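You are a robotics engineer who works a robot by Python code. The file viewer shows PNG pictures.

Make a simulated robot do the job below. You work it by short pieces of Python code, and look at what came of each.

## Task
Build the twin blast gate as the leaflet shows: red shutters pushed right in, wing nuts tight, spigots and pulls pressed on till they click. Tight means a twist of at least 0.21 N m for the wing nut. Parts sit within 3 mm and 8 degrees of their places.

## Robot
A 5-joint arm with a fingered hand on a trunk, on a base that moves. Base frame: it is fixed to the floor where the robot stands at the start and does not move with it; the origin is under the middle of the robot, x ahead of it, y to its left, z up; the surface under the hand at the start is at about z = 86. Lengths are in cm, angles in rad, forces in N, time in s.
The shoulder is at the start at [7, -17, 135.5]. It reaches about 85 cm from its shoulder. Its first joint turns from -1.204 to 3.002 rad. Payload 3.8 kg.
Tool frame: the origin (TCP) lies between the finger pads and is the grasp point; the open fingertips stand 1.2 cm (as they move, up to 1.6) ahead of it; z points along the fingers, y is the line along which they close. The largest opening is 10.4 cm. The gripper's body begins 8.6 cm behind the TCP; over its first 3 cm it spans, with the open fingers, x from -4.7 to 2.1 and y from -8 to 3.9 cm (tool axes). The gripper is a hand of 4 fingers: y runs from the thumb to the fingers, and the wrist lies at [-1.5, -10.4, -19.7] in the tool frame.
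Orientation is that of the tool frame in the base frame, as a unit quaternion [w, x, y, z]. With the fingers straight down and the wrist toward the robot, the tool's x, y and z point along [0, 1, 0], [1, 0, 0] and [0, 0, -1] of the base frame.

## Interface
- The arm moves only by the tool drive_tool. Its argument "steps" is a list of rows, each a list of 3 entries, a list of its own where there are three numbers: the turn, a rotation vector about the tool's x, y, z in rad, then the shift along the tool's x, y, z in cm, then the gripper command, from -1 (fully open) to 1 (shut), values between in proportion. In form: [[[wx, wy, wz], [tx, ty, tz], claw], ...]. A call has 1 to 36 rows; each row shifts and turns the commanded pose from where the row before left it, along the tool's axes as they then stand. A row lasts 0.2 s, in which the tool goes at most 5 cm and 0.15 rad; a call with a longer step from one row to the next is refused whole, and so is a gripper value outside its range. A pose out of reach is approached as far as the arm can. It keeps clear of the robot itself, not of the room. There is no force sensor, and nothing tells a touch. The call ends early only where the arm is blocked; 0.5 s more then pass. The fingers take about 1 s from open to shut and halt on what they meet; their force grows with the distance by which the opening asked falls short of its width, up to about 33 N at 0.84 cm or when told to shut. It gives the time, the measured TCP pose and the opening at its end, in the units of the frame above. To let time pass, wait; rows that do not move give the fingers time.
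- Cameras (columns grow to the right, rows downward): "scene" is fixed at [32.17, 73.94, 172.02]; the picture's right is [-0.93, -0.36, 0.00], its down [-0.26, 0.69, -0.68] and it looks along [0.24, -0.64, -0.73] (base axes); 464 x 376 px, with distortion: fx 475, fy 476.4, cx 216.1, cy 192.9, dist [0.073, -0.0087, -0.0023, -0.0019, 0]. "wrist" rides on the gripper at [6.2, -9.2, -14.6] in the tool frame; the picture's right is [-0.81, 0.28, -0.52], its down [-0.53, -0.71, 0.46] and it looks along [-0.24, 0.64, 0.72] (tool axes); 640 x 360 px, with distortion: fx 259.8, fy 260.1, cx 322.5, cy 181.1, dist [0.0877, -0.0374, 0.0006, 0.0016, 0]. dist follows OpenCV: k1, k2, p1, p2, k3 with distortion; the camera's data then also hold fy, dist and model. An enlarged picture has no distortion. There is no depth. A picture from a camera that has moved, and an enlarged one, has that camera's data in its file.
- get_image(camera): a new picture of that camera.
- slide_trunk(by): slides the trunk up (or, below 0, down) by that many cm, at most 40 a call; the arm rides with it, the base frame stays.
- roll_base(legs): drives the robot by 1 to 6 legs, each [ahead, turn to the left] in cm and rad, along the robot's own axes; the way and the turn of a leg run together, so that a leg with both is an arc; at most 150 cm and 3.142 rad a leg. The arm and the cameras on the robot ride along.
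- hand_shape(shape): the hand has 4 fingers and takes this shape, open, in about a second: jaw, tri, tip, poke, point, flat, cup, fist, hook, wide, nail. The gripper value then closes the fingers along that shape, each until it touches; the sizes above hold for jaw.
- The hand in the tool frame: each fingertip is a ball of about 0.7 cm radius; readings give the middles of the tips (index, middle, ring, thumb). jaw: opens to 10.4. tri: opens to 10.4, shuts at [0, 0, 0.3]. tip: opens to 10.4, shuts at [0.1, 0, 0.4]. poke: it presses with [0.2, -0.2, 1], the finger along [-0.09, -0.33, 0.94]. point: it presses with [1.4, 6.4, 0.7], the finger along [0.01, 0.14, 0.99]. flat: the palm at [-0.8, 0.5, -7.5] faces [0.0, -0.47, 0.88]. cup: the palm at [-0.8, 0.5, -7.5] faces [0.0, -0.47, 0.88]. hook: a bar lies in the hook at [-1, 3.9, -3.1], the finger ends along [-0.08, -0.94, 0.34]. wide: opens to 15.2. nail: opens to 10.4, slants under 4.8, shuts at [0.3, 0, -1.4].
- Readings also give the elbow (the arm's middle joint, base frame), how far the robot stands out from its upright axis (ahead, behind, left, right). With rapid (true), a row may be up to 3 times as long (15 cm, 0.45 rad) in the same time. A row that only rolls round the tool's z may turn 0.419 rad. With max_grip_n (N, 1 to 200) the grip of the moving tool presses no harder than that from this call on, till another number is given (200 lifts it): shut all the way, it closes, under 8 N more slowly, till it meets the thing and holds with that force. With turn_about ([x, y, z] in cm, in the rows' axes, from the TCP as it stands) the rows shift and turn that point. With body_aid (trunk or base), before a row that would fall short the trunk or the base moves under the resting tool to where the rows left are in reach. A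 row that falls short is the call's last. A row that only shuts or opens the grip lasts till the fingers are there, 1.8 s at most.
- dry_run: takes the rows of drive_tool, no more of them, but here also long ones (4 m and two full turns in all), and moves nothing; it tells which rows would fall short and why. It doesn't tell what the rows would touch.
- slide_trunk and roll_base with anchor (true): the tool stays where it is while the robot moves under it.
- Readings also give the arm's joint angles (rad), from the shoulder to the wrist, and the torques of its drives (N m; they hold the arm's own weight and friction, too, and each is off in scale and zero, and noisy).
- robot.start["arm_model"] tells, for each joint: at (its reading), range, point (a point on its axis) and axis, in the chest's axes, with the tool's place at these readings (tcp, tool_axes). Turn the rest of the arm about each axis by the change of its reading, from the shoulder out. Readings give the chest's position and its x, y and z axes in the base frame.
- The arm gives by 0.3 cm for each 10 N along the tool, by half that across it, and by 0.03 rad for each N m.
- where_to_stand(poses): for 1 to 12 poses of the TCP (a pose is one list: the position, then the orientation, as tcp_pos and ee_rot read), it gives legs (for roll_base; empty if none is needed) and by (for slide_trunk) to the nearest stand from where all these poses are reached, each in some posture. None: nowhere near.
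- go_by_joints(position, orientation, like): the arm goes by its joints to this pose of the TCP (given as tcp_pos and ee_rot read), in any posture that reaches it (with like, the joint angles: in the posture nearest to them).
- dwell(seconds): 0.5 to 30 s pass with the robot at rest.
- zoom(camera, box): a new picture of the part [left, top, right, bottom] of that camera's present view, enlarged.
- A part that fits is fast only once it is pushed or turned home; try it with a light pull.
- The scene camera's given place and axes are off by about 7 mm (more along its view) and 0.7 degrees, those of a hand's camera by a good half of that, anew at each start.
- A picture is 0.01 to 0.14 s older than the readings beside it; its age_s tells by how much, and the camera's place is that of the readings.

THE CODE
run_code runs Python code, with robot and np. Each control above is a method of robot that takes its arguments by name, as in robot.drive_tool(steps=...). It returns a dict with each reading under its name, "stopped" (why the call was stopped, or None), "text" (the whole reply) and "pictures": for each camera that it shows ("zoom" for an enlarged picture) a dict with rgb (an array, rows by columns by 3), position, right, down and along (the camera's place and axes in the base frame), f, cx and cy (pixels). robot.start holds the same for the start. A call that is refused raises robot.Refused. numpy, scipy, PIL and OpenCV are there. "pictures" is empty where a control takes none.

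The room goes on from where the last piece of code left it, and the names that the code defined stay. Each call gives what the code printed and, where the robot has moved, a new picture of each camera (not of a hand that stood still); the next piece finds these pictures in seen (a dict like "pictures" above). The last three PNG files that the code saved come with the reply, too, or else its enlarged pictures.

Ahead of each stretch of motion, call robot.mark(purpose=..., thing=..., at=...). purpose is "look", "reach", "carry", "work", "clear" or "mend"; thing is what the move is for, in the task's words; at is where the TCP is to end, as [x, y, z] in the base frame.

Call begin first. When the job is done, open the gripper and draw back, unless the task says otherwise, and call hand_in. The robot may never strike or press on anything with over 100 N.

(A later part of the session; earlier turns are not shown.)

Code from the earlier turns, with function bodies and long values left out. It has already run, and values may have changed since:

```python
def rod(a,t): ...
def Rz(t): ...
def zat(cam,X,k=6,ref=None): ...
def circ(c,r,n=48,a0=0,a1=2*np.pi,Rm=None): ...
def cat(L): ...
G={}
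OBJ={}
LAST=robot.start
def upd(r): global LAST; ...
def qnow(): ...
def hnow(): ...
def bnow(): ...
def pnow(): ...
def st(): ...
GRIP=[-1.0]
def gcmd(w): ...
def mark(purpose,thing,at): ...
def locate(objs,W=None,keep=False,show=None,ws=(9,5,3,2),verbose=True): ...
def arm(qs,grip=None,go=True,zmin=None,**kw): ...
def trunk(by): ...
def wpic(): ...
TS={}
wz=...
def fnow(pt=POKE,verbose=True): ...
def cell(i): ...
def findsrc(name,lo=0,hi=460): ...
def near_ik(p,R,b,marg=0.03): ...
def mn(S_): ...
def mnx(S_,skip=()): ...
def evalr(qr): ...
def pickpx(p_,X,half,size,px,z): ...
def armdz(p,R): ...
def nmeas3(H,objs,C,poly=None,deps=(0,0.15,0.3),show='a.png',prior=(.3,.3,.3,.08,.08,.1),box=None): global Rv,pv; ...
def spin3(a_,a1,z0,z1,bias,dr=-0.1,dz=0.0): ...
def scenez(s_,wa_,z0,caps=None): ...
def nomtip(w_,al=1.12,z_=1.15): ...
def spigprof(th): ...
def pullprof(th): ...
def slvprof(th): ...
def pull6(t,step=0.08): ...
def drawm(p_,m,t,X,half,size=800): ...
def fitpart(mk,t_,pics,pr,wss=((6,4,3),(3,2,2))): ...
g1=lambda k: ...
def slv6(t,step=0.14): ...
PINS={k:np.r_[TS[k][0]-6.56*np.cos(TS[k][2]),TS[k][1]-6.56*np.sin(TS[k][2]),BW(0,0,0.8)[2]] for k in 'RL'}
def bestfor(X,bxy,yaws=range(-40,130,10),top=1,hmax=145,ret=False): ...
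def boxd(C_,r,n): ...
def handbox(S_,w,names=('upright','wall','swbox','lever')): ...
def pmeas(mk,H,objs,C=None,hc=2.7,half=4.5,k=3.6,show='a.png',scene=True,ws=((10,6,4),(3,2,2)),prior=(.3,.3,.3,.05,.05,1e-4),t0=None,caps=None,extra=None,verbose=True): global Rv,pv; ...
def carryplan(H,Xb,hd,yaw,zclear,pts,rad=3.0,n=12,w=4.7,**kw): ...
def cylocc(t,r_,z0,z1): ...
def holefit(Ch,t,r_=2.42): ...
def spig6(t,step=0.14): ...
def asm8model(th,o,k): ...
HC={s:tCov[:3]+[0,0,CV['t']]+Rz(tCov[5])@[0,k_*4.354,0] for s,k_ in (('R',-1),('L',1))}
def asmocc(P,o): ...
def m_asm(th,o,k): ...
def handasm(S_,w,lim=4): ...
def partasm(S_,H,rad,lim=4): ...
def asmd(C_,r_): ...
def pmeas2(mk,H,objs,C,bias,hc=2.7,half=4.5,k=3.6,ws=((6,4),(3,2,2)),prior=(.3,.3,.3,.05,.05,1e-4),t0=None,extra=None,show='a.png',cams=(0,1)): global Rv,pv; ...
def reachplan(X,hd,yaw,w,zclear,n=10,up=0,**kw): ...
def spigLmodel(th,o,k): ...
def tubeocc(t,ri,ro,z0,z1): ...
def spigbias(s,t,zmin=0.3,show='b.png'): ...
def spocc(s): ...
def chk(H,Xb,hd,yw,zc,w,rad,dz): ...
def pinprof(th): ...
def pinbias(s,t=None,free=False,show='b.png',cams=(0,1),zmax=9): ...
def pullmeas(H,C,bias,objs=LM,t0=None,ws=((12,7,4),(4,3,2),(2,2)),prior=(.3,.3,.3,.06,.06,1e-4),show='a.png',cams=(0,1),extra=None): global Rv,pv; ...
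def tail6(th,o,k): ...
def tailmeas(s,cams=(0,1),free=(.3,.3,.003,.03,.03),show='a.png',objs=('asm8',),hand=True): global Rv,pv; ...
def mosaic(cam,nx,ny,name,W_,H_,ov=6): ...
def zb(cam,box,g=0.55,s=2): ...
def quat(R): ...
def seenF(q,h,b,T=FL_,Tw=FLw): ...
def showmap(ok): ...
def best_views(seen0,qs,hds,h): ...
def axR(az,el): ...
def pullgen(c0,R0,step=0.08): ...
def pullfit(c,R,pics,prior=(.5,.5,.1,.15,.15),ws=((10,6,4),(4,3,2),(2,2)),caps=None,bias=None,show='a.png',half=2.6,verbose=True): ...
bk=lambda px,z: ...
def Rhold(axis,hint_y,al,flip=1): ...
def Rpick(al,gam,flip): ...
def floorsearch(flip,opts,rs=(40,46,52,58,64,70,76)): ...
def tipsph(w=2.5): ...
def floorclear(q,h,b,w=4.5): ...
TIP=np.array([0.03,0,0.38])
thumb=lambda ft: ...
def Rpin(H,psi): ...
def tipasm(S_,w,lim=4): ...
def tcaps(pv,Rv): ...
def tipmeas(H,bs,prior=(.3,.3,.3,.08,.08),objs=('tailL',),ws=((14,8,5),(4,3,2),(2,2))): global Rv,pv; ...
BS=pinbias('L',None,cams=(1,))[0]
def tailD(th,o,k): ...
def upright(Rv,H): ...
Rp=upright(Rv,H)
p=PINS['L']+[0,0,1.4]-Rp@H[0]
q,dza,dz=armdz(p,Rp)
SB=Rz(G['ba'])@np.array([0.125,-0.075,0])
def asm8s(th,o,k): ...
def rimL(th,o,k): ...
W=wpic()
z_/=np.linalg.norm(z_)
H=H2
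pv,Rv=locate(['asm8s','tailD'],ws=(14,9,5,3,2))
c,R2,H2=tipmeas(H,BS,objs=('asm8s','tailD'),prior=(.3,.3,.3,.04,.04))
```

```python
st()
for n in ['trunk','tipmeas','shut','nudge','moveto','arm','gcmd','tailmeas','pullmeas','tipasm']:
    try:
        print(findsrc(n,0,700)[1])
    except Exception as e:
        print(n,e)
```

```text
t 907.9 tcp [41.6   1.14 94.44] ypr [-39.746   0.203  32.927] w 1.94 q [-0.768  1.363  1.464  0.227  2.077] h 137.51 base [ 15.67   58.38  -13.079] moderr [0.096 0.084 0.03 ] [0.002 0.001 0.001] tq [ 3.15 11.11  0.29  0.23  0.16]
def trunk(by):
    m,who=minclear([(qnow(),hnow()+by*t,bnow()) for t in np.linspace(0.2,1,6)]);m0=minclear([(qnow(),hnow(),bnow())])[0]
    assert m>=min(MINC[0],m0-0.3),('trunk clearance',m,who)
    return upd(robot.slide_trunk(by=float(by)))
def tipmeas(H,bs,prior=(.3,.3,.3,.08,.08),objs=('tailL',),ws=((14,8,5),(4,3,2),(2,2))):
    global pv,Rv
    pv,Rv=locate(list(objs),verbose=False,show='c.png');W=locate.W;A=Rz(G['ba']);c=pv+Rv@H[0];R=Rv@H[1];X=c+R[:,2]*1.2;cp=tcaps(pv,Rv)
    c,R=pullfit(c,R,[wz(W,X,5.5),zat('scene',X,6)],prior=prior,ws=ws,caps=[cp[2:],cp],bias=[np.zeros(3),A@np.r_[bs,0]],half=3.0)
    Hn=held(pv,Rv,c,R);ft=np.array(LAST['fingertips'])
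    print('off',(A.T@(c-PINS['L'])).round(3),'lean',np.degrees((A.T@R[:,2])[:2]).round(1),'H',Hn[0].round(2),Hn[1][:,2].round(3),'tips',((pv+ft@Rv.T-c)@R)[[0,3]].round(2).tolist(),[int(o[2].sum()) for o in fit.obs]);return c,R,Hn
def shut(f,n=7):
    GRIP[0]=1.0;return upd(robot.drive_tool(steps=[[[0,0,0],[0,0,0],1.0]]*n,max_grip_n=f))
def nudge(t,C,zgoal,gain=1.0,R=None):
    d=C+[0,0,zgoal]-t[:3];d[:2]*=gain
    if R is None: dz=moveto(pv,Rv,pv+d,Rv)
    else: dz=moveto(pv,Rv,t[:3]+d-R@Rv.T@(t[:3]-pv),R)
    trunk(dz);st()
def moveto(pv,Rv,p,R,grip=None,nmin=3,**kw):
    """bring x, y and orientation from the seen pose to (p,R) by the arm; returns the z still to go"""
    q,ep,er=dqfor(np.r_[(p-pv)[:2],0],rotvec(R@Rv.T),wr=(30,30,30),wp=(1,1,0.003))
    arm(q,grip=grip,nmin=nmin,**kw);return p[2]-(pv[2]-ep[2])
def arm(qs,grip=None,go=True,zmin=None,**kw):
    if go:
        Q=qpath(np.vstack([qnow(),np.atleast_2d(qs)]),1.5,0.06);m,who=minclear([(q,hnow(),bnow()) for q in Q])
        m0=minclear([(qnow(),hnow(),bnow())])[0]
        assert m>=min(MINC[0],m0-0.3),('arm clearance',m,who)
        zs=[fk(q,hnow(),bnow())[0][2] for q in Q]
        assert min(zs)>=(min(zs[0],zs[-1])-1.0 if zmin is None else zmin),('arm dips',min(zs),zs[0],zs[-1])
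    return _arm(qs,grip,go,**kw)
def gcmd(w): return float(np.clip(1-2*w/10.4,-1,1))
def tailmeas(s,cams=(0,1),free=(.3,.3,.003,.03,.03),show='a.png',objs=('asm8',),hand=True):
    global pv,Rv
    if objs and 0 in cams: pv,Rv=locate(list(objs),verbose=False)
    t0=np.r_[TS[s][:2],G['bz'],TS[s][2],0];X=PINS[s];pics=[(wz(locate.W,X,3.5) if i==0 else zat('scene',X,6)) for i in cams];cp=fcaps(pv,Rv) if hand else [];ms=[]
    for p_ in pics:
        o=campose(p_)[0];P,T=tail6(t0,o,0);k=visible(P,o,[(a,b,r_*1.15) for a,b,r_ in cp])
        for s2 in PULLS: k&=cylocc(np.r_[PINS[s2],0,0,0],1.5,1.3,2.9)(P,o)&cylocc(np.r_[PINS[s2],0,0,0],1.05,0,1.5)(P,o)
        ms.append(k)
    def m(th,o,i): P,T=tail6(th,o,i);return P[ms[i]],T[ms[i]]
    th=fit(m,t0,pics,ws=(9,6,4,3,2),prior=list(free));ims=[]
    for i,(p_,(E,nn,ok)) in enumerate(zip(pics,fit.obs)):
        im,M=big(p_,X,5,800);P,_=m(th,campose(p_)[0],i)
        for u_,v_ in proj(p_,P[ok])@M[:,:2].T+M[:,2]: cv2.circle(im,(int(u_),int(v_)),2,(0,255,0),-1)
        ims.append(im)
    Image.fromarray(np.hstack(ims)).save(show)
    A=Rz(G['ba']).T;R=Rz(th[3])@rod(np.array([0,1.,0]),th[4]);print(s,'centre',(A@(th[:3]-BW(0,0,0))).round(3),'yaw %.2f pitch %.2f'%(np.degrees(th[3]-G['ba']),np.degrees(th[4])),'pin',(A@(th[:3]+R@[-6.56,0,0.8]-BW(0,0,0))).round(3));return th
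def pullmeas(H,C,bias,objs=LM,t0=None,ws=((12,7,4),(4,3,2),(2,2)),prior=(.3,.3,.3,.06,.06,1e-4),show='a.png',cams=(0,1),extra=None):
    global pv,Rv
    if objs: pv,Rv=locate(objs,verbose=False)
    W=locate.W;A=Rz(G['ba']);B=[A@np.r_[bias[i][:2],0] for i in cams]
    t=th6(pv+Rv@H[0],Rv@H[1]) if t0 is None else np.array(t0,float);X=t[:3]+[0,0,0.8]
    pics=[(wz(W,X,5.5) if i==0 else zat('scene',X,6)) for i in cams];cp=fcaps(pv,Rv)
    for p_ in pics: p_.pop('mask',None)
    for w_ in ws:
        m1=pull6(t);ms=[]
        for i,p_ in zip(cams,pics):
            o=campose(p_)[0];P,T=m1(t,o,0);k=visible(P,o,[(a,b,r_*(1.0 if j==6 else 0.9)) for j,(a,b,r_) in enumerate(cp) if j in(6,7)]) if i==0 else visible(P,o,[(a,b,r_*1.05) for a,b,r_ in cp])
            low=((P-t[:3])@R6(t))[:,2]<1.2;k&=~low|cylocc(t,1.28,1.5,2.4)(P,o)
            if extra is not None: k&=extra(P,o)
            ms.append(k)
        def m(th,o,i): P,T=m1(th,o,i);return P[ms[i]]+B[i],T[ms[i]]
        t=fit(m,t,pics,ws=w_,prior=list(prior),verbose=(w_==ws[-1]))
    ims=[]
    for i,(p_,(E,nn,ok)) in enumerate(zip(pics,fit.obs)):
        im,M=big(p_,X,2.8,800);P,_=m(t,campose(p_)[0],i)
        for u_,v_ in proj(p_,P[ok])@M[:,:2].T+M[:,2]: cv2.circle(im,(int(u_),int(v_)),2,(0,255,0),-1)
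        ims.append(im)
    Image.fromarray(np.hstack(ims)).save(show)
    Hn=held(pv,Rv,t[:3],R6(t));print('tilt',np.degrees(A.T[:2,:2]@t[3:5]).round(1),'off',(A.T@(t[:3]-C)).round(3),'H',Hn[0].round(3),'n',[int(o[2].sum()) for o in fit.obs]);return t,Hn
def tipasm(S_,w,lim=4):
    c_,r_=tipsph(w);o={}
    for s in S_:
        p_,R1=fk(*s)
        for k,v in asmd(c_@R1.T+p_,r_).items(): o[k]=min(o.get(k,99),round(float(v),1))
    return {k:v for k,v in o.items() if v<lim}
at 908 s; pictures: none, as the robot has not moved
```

```python
print(BS, H[0], H[1][:,2])
c,R,H2=tipmeas(H,BS,objs=('asm8s','tailD'))
print(LAST['fingertips'])
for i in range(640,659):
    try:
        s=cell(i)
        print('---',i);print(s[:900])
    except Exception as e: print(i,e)
```

```text
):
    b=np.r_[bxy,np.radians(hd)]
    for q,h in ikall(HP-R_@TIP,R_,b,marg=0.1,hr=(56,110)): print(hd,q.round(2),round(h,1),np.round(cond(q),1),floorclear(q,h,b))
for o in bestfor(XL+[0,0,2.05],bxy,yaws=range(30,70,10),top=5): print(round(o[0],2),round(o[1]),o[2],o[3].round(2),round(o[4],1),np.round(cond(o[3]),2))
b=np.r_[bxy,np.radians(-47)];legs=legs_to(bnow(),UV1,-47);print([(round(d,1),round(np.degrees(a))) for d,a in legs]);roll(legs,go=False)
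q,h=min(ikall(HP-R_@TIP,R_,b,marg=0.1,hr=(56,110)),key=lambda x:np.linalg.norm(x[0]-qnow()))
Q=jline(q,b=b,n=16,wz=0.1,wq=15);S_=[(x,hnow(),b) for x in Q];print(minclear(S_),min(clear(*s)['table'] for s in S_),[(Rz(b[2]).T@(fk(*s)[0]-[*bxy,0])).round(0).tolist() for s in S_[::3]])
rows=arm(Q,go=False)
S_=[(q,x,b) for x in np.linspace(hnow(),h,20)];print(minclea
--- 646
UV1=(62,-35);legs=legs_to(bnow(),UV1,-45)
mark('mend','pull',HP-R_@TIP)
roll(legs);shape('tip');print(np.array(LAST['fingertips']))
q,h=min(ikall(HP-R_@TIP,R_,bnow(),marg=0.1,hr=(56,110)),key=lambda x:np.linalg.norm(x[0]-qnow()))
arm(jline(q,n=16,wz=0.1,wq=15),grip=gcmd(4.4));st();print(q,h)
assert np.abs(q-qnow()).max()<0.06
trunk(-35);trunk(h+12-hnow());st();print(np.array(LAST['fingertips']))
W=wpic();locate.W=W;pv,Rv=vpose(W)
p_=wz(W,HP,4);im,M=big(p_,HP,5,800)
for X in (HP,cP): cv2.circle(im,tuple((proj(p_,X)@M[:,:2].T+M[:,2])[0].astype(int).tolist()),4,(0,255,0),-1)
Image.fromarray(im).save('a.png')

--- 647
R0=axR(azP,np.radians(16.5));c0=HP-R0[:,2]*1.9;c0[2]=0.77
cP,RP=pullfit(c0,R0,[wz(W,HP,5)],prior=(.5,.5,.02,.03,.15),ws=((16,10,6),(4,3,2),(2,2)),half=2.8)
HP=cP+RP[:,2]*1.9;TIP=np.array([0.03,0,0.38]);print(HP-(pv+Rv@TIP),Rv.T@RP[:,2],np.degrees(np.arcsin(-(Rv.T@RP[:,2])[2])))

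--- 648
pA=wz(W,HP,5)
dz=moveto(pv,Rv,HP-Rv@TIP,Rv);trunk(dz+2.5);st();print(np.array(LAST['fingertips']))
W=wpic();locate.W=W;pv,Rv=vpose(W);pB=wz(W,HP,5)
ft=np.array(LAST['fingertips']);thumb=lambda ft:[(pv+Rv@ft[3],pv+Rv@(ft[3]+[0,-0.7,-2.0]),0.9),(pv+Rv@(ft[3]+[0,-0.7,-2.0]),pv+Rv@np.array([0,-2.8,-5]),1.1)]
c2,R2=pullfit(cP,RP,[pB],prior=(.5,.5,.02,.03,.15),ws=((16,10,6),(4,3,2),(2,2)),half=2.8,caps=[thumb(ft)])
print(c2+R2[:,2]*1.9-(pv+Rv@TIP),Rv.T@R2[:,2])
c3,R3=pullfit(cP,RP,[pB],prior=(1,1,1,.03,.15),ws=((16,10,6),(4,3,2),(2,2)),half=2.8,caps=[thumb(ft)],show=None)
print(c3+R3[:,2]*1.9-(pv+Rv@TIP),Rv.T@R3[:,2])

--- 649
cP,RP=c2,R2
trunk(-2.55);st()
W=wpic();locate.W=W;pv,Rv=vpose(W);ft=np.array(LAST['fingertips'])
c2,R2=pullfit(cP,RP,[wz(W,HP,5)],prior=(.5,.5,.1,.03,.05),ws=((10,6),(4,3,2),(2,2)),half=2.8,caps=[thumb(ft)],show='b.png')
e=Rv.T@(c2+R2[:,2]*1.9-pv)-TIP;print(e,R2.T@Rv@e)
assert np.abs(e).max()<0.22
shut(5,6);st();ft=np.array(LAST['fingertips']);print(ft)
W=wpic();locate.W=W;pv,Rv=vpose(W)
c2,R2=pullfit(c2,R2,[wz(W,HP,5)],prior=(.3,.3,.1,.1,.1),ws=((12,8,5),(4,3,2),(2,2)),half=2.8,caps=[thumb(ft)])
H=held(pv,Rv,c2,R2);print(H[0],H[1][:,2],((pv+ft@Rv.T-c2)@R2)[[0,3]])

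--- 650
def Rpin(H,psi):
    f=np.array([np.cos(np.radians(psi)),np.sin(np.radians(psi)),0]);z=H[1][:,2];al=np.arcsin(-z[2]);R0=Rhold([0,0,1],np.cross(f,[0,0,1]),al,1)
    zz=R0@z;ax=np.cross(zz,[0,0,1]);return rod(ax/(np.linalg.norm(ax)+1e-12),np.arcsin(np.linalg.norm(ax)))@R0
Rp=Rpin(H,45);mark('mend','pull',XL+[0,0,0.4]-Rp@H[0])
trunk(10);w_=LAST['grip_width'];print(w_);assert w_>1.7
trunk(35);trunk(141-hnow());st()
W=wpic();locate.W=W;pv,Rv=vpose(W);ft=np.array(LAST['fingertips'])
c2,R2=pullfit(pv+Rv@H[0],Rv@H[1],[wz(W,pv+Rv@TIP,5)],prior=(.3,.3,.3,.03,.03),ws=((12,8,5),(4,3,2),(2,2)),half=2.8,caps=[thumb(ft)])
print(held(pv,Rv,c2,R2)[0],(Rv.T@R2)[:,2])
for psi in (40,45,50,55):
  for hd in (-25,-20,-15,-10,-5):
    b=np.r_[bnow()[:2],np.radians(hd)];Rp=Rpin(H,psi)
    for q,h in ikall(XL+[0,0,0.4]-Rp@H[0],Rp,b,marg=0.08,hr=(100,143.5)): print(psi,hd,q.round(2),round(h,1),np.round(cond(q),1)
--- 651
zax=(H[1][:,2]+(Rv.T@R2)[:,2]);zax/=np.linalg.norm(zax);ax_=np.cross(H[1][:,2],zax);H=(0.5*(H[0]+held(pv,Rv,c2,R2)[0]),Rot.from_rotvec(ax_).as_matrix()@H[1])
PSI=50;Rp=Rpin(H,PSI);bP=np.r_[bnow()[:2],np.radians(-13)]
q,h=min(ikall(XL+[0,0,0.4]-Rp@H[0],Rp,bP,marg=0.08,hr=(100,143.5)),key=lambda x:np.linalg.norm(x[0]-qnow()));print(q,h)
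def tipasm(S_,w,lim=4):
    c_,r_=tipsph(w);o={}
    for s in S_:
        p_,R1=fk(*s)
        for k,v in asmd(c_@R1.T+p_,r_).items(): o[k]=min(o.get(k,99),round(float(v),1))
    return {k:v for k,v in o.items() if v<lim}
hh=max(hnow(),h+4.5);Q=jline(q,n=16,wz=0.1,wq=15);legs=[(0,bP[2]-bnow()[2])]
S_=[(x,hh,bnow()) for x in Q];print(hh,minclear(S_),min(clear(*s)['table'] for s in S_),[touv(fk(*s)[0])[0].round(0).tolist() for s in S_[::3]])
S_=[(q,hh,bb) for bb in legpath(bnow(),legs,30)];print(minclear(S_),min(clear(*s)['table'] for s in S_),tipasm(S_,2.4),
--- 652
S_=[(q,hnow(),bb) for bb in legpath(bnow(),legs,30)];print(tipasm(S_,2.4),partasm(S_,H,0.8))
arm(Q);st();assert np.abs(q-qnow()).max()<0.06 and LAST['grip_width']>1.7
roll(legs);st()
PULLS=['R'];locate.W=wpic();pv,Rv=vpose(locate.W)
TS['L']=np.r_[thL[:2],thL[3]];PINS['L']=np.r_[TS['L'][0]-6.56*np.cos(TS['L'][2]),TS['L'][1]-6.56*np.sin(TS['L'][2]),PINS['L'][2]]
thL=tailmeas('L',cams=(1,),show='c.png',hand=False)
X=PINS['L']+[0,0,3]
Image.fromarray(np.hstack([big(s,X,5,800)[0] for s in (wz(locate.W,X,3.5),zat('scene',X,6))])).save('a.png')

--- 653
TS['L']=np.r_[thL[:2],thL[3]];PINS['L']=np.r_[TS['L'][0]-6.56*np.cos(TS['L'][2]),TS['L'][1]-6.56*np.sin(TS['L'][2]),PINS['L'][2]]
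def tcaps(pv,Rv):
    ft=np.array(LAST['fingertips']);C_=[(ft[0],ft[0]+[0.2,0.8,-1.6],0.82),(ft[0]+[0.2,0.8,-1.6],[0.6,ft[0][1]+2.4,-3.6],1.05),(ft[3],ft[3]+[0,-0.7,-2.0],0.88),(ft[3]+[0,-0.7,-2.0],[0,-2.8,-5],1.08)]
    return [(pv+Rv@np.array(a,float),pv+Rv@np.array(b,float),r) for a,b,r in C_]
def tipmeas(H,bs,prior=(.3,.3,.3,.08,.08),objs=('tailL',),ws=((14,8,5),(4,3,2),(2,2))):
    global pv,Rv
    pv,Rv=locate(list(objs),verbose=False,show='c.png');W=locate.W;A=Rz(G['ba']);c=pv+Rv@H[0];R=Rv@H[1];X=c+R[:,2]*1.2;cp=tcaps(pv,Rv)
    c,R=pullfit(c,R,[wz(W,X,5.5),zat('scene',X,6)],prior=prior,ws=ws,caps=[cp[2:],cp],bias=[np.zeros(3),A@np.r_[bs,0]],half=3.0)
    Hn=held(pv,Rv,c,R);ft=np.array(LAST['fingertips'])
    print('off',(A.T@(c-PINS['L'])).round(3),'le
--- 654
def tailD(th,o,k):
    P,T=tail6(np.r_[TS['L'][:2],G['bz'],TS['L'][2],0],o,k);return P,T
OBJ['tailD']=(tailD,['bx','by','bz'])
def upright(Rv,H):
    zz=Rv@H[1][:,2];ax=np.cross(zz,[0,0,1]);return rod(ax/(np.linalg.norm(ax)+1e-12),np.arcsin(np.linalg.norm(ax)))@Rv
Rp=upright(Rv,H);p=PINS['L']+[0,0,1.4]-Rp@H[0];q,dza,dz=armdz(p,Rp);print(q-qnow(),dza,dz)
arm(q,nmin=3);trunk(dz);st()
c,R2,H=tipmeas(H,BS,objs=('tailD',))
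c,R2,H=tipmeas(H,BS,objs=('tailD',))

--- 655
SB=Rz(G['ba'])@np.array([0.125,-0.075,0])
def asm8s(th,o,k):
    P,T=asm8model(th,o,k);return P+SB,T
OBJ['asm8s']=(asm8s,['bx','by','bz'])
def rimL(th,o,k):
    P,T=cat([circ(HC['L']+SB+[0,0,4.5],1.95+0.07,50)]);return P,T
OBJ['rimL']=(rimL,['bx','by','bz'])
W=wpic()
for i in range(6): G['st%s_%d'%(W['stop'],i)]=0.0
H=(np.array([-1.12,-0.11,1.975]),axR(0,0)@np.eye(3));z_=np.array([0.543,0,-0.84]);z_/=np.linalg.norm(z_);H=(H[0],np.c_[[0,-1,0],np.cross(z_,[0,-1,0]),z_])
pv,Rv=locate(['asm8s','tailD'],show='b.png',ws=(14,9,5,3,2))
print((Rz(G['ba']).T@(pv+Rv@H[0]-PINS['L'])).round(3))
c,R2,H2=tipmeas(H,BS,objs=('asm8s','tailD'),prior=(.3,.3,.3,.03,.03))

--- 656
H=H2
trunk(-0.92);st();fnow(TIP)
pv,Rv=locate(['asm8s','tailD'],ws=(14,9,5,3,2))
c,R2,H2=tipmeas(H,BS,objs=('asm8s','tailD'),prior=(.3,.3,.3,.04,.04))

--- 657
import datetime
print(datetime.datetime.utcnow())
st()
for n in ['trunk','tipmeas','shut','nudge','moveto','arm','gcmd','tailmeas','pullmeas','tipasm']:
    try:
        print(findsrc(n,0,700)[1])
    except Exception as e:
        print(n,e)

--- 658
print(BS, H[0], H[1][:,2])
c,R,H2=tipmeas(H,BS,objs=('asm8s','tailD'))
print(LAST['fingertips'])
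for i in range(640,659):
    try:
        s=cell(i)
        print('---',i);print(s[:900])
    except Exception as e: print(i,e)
at 908 s; pictures: c.png, a.png
```

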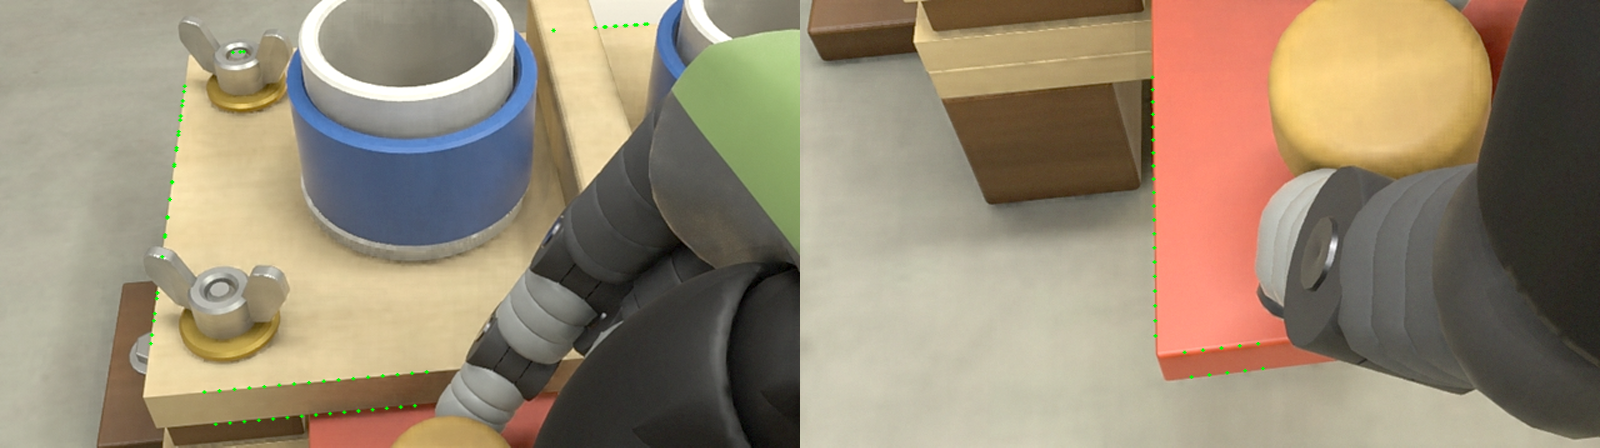

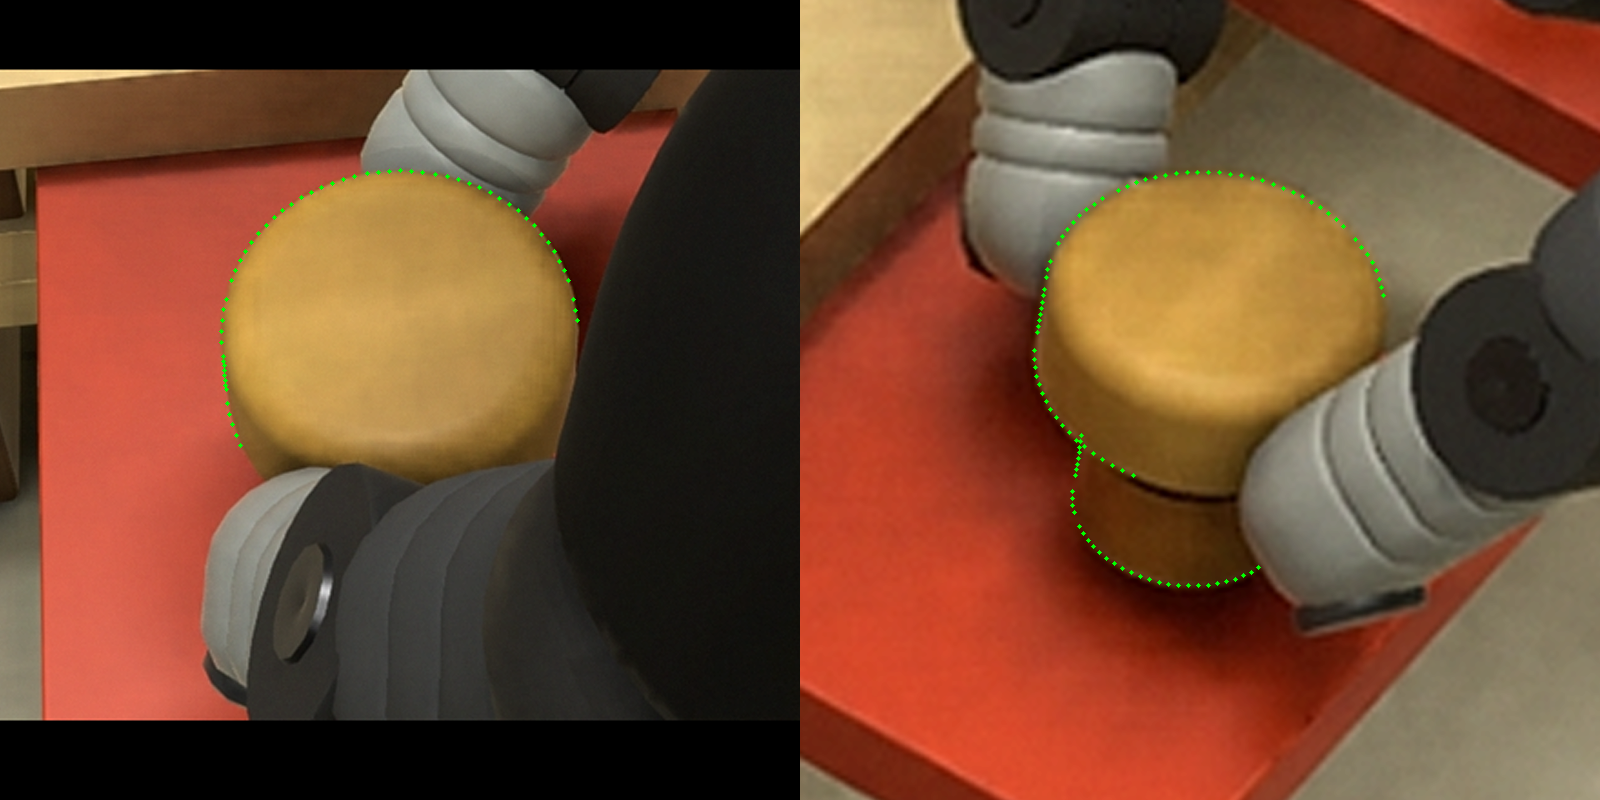

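```python
c,R,H2=tipmeas(H,BS,objs=('asm8s','tailD'))
print(LAST['fingertips'],BS)
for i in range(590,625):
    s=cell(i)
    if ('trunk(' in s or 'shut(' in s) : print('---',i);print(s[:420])
```

```text
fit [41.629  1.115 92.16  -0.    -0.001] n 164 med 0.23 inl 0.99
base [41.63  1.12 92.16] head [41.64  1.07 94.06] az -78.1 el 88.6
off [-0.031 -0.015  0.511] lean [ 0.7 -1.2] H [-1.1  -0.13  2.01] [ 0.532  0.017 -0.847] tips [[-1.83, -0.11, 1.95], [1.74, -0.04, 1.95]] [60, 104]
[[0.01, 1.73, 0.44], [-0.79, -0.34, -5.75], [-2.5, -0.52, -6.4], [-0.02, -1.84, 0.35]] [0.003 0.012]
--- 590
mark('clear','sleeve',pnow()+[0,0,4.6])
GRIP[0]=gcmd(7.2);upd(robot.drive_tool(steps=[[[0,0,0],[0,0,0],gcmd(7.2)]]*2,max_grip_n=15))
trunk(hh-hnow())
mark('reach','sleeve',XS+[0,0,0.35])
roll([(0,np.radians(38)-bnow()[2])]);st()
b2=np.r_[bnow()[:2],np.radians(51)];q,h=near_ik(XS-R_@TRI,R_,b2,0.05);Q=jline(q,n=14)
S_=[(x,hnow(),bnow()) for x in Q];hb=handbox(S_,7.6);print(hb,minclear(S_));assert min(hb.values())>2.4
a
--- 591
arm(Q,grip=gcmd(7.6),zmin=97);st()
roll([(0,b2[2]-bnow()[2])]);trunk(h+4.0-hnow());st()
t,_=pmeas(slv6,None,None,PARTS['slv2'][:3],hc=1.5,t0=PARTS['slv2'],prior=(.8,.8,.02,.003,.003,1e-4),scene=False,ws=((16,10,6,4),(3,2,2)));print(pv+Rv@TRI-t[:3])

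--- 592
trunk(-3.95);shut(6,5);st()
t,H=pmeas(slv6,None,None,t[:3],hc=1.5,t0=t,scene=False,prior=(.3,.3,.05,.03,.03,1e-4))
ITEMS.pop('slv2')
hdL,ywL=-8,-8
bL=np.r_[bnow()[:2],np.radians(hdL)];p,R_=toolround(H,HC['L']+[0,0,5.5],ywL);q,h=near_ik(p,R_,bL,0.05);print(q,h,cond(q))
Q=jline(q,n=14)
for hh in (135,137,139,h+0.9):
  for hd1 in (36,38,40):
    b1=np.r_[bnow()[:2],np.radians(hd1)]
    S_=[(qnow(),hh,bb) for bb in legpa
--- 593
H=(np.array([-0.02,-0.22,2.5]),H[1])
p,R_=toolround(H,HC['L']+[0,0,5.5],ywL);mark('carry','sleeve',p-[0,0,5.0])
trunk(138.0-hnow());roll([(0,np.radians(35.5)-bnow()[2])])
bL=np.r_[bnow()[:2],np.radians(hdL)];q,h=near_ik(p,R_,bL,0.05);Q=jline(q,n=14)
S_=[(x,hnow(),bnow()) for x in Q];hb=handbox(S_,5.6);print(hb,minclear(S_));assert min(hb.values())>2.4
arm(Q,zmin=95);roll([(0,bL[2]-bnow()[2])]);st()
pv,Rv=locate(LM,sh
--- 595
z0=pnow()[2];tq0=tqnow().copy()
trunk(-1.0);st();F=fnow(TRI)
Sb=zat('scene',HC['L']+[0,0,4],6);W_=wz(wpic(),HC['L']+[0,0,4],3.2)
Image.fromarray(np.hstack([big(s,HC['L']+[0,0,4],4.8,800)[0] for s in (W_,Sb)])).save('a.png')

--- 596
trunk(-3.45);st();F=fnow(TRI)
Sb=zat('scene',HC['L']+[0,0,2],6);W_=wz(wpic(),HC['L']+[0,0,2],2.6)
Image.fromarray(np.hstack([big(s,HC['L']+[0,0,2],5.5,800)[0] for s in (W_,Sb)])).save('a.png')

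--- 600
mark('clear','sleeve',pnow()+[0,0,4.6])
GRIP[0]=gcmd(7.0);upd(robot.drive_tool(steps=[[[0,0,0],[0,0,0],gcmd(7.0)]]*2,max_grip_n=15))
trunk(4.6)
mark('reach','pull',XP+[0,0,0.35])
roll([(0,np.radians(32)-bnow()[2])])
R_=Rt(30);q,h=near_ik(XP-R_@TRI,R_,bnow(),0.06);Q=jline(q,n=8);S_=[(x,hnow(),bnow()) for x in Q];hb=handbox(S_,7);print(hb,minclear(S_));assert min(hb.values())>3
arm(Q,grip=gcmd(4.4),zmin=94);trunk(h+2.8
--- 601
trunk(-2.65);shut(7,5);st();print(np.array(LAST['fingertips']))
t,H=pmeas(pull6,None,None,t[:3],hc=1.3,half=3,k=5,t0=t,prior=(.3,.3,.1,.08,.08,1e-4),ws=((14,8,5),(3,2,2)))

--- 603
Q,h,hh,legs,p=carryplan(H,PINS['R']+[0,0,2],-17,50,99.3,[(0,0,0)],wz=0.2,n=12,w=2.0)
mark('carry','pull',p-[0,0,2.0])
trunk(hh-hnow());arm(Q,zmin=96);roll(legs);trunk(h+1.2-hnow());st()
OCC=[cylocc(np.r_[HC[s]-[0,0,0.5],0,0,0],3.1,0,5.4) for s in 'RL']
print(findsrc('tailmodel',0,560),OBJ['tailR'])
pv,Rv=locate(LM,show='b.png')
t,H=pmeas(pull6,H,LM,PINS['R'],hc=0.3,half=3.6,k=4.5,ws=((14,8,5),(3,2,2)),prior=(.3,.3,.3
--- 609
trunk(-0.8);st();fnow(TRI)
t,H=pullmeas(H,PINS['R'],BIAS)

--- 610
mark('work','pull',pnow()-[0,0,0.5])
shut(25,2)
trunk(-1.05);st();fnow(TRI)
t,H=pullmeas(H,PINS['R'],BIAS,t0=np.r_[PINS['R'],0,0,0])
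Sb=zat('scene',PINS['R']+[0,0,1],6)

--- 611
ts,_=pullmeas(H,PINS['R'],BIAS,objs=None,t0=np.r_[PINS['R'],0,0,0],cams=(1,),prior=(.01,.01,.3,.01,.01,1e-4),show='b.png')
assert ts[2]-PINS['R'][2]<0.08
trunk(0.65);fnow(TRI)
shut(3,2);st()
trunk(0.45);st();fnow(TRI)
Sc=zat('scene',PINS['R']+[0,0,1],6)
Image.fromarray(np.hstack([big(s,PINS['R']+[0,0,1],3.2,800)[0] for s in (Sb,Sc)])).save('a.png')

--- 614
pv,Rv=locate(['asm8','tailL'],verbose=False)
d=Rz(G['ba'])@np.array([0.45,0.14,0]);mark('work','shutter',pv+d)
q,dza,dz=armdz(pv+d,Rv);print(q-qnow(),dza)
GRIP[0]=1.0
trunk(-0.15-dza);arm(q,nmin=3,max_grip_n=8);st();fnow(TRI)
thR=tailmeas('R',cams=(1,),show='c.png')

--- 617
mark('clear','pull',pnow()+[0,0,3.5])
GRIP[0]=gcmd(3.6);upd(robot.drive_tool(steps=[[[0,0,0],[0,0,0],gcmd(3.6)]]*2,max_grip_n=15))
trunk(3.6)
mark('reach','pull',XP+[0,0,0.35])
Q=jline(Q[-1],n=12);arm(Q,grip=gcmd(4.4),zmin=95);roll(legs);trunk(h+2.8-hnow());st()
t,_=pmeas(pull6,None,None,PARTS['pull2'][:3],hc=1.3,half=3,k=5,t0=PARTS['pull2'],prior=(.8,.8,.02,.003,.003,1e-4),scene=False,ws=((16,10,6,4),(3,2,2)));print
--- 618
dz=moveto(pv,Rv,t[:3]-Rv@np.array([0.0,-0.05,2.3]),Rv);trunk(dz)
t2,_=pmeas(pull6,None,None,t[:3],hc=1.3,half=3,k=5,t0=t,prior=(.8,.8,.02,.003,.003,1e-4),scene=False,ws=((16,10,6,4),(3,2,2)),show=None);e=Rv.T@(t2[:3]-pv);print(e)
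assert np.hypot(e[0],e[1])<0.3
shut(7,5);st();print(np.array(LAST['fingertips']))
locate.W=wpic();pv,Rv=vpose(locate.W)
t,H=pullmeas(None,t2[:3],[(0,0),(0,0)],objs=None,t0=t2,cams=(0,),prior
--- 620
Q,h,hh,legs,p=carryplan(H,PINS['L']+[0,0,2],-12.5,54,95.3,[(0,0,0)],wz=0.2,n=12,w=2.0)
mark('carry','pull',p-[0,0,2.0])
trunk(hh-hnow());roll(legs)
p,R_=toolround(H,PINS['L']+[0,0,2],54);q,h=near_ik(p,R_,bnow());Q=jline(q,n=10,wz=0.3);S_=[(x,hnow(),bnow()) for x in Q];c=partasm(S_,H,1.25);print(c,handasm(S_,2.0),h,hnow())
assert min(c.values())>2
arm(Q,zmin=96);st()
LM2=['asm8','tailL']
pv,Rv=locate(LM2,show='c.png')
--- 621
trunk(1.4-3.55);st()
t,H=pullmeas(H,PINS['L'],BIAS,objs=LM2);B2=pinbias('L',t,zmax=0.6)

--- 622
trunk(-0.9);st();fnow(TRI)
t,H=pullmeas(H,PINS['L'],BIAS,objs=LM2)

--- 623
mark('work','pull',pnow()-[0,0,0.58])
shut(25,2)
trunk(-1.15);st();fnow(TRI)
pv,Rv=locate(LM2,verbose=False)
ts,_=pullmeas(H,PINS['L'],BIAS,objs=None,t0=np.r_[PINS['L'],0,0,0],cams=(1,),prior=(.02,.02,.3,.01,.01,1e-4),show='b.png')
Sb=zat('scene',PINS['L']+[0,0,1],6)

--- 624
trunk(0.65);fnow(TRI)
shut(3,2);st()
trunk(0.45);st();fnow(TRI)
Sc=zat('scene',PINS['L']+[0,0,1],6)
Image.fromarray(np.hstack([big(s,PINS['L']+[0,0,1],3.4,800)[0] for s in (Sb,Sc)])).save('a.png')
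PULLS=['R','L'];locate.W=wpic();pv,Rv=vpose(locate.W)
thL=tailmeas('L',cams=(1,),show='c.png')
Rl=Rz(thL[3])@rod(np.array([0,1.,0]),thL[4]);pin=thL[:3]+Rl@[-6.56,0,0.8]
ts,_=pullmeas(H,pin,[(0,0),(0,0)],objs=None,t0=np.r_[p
at 908 s; pictures: c.png, a.png
```

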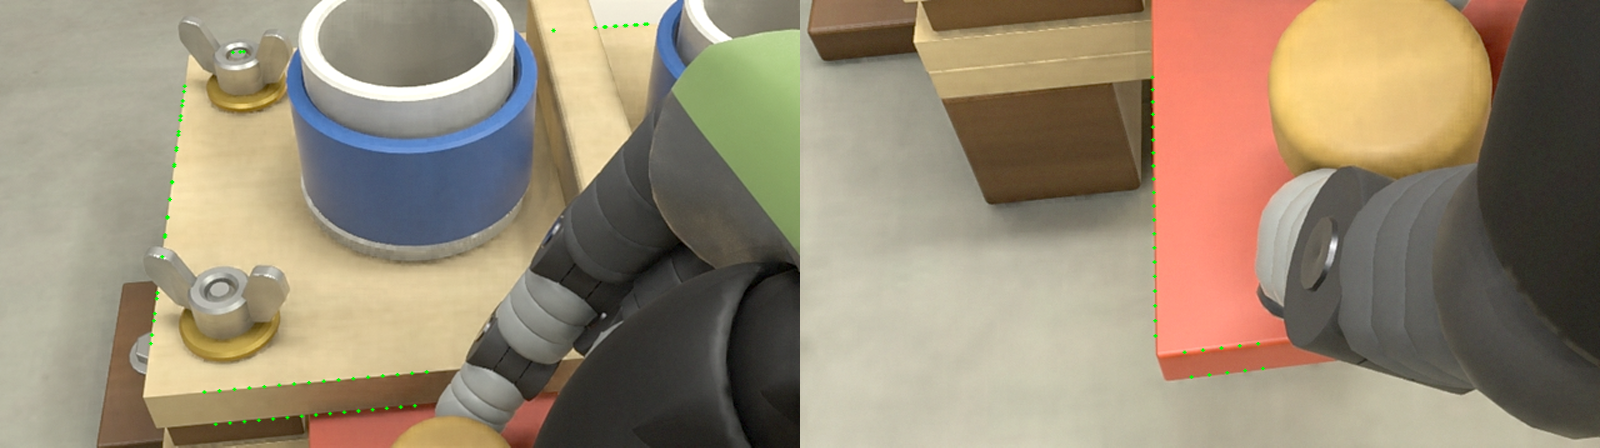

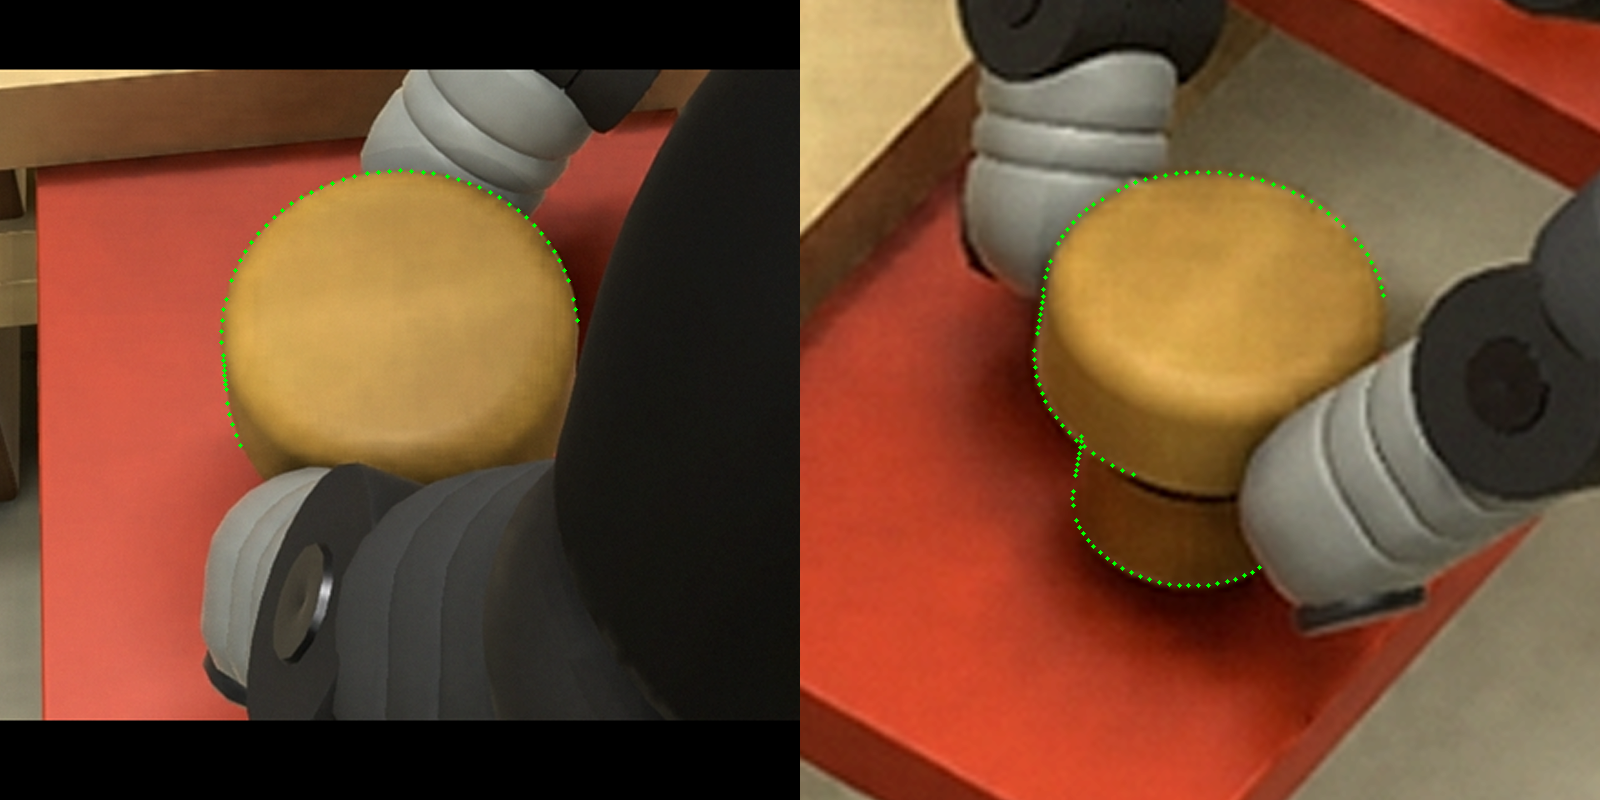

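```python
mark('carry','pull',pnow()-[0,0,0.45])
trunk(-0.45);st();fnow(TIP)
pv,Rv=locate(['asm8s','tailD'],ws=(14,9,5,3,2),verbose=False)
c,R2,H2=tipmeas(H,BS,objs=('asm8s','tailD'),prior=(.3,.3,.3,.04,.04))
```

```text
t 908.6 tcp [41.72  1.02 93.88] ypr [-39.746   0.203  32.927] w 1.97 q [-0.768  1.365  1.466  0.227  2.079] h 137.0 base [ 15.7    58.39  -13.079] moderr [ 0.105 -0.111 -0.087] [ 0.     0.001 -0.   ] tq [ 2.57 11.29 -0.07  0.13  0.18]
F [-1.5 -0.1 -0. ] |F| 1.5 dir -175 resid [-0.35  0.35  0.08 -0.03  0.03]
fit [41.612  1.154 91.8   -0.003 -0.005] n 165 med 0.28 inl 0.93
base [41.61  1.15 91.8 ] head [41.71  1.14 93.7 ] az -9.6 el 87.0
off [-0.059  0.016  0.151] lean [3.  0.4] H [-1.1  -0.26  1.84] [ 0.566  0.044 -0.823] tips [[-1.85, -0.06, 1.86], [1.75, -0.06, 1.83]] [61, 104]
at 909 s; pictures: scene, wrist, c.png, a.png
```

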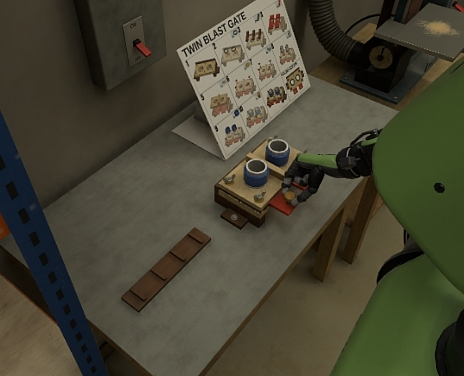

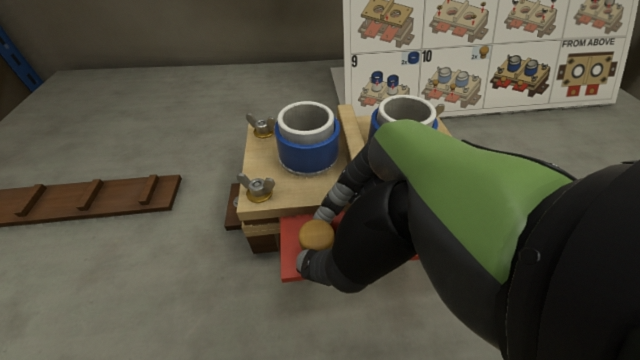

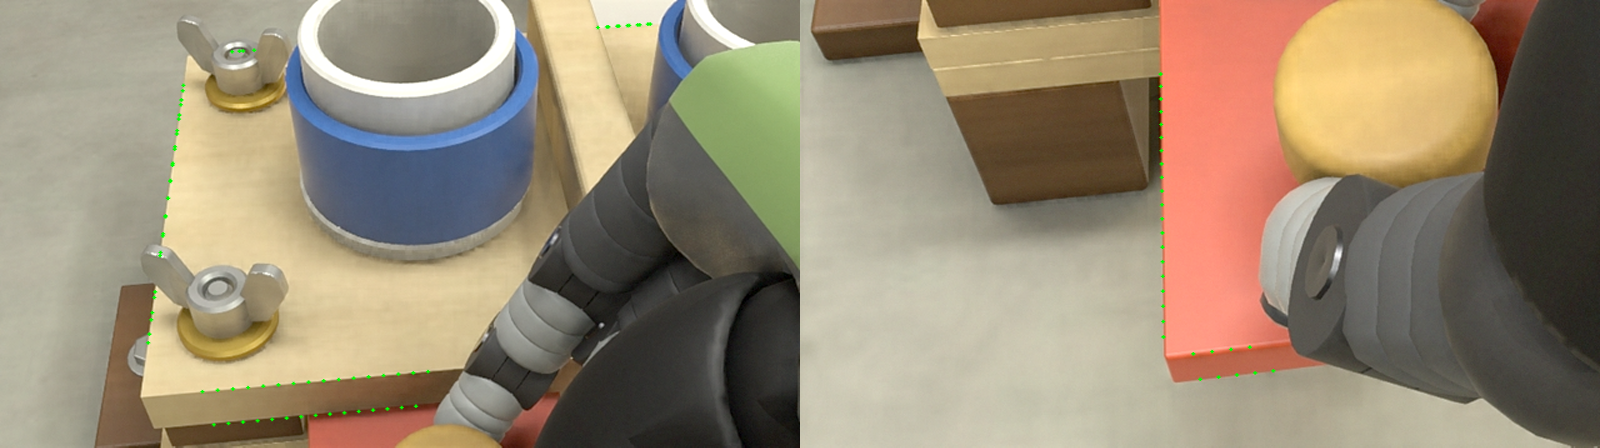

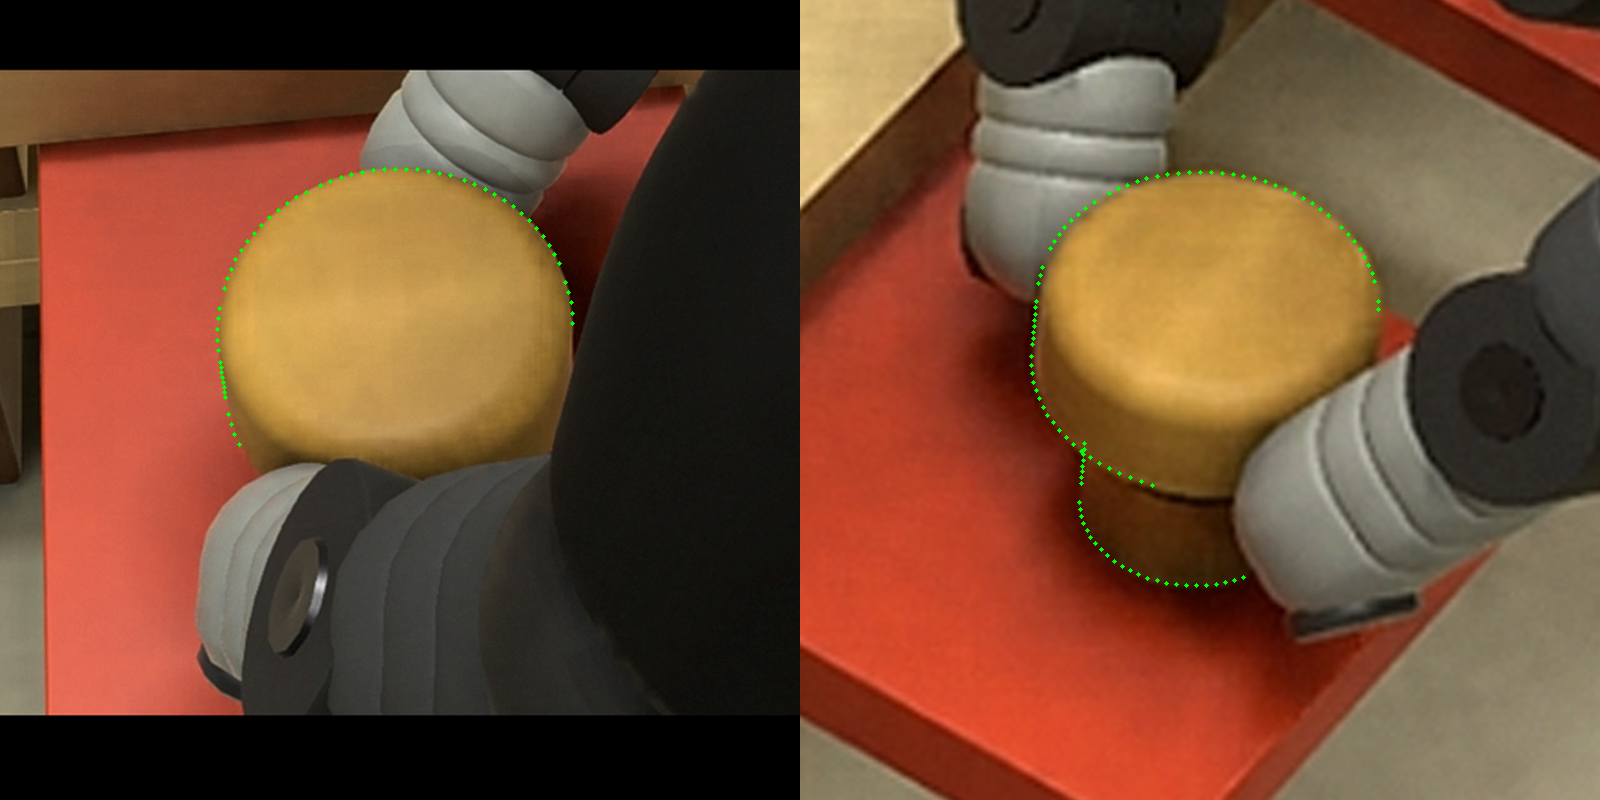

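```python
print(tipasm([(qnow(),hnow()+z,bnow()) for z in (0,0.6,1.2,1.9)],3.2))
mark('reach','pull',pnow()+[0,0,1.9])
GRIP[0]=gcmd(3.2);upd(robot.drive_tool(steps=[[[0,0,0],[0,0,0],gcmd(3.2)]]*2,max_grip_n=15))
trunk(1.95);st()
pv,Rv=locate(['asm8s','tailD'],ws=(14,9,5,3,2),verbose=False);W=locate.W
A=Rz(G['ba']);X=PINS['L']+[0,0,1.5];cp=tcaps(pv,Rv)
cF,RF=pullfit(PINS['L']+[0,0,0.15],np.eye(3),[wz(W,X,5.5),zat('scene',X,6)],prior=(.2,.2,.3,.04,.04),ws=((10,6),(4,3,2),(2,2)),caps=[cp[2:],cp],bias=[np.zeros(3),A@np.r_[BS,0]],half=3.4)
ft=np.array(LAST['fingertips'])
print((A.T@(cF-PINS['L'])).round(3),np.degrees((A.T@RF[:,2])[:2]).round(1),((pv+ft@Rv.T-PINS['L'])@A)[[0,3]].round(2).tolist(),(A.T@(pv+Rv@np.array([0.1,0,0.4])-PINS['L'])).round(2))
```

```text
{'cover': 0.5, 'bar': 0.8, 'tails': 1.2, 'nuts': 3.3, 'spigR': 3.7, 'spigL': 2.3, 'pullR': 1.3}
t 910.8 tcp [41.64  1.15 95.98] ypr [-39.746   0.203  32.927] w 3.32 q [-0.768  1.363  1.466  0.225  2.075] h 139.09 base [ 15.82   58.43  -13.079] moderr [-0.037 -0.003 -0.004] [ 0.003  0.001 -0.   ] tq [ 3.06 10.66  0.34  0.19  0.18]
fit [41.68   1.129 91.836  0.     0.   ] n 169 med 0.16 inl 0.99
base [41.68  1.13 91.84] head [41.68  1.1  93.74] az -101.2 el 89.2
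[0.014 0.014 0.188] [ 0.1 -0.7] [[2.18, -0.9, 4.09], [-2.17, 0.83, 4.17]] [0.14 0.14 4.13]
at 911 s; pictures: scene, wrist, a.png
```

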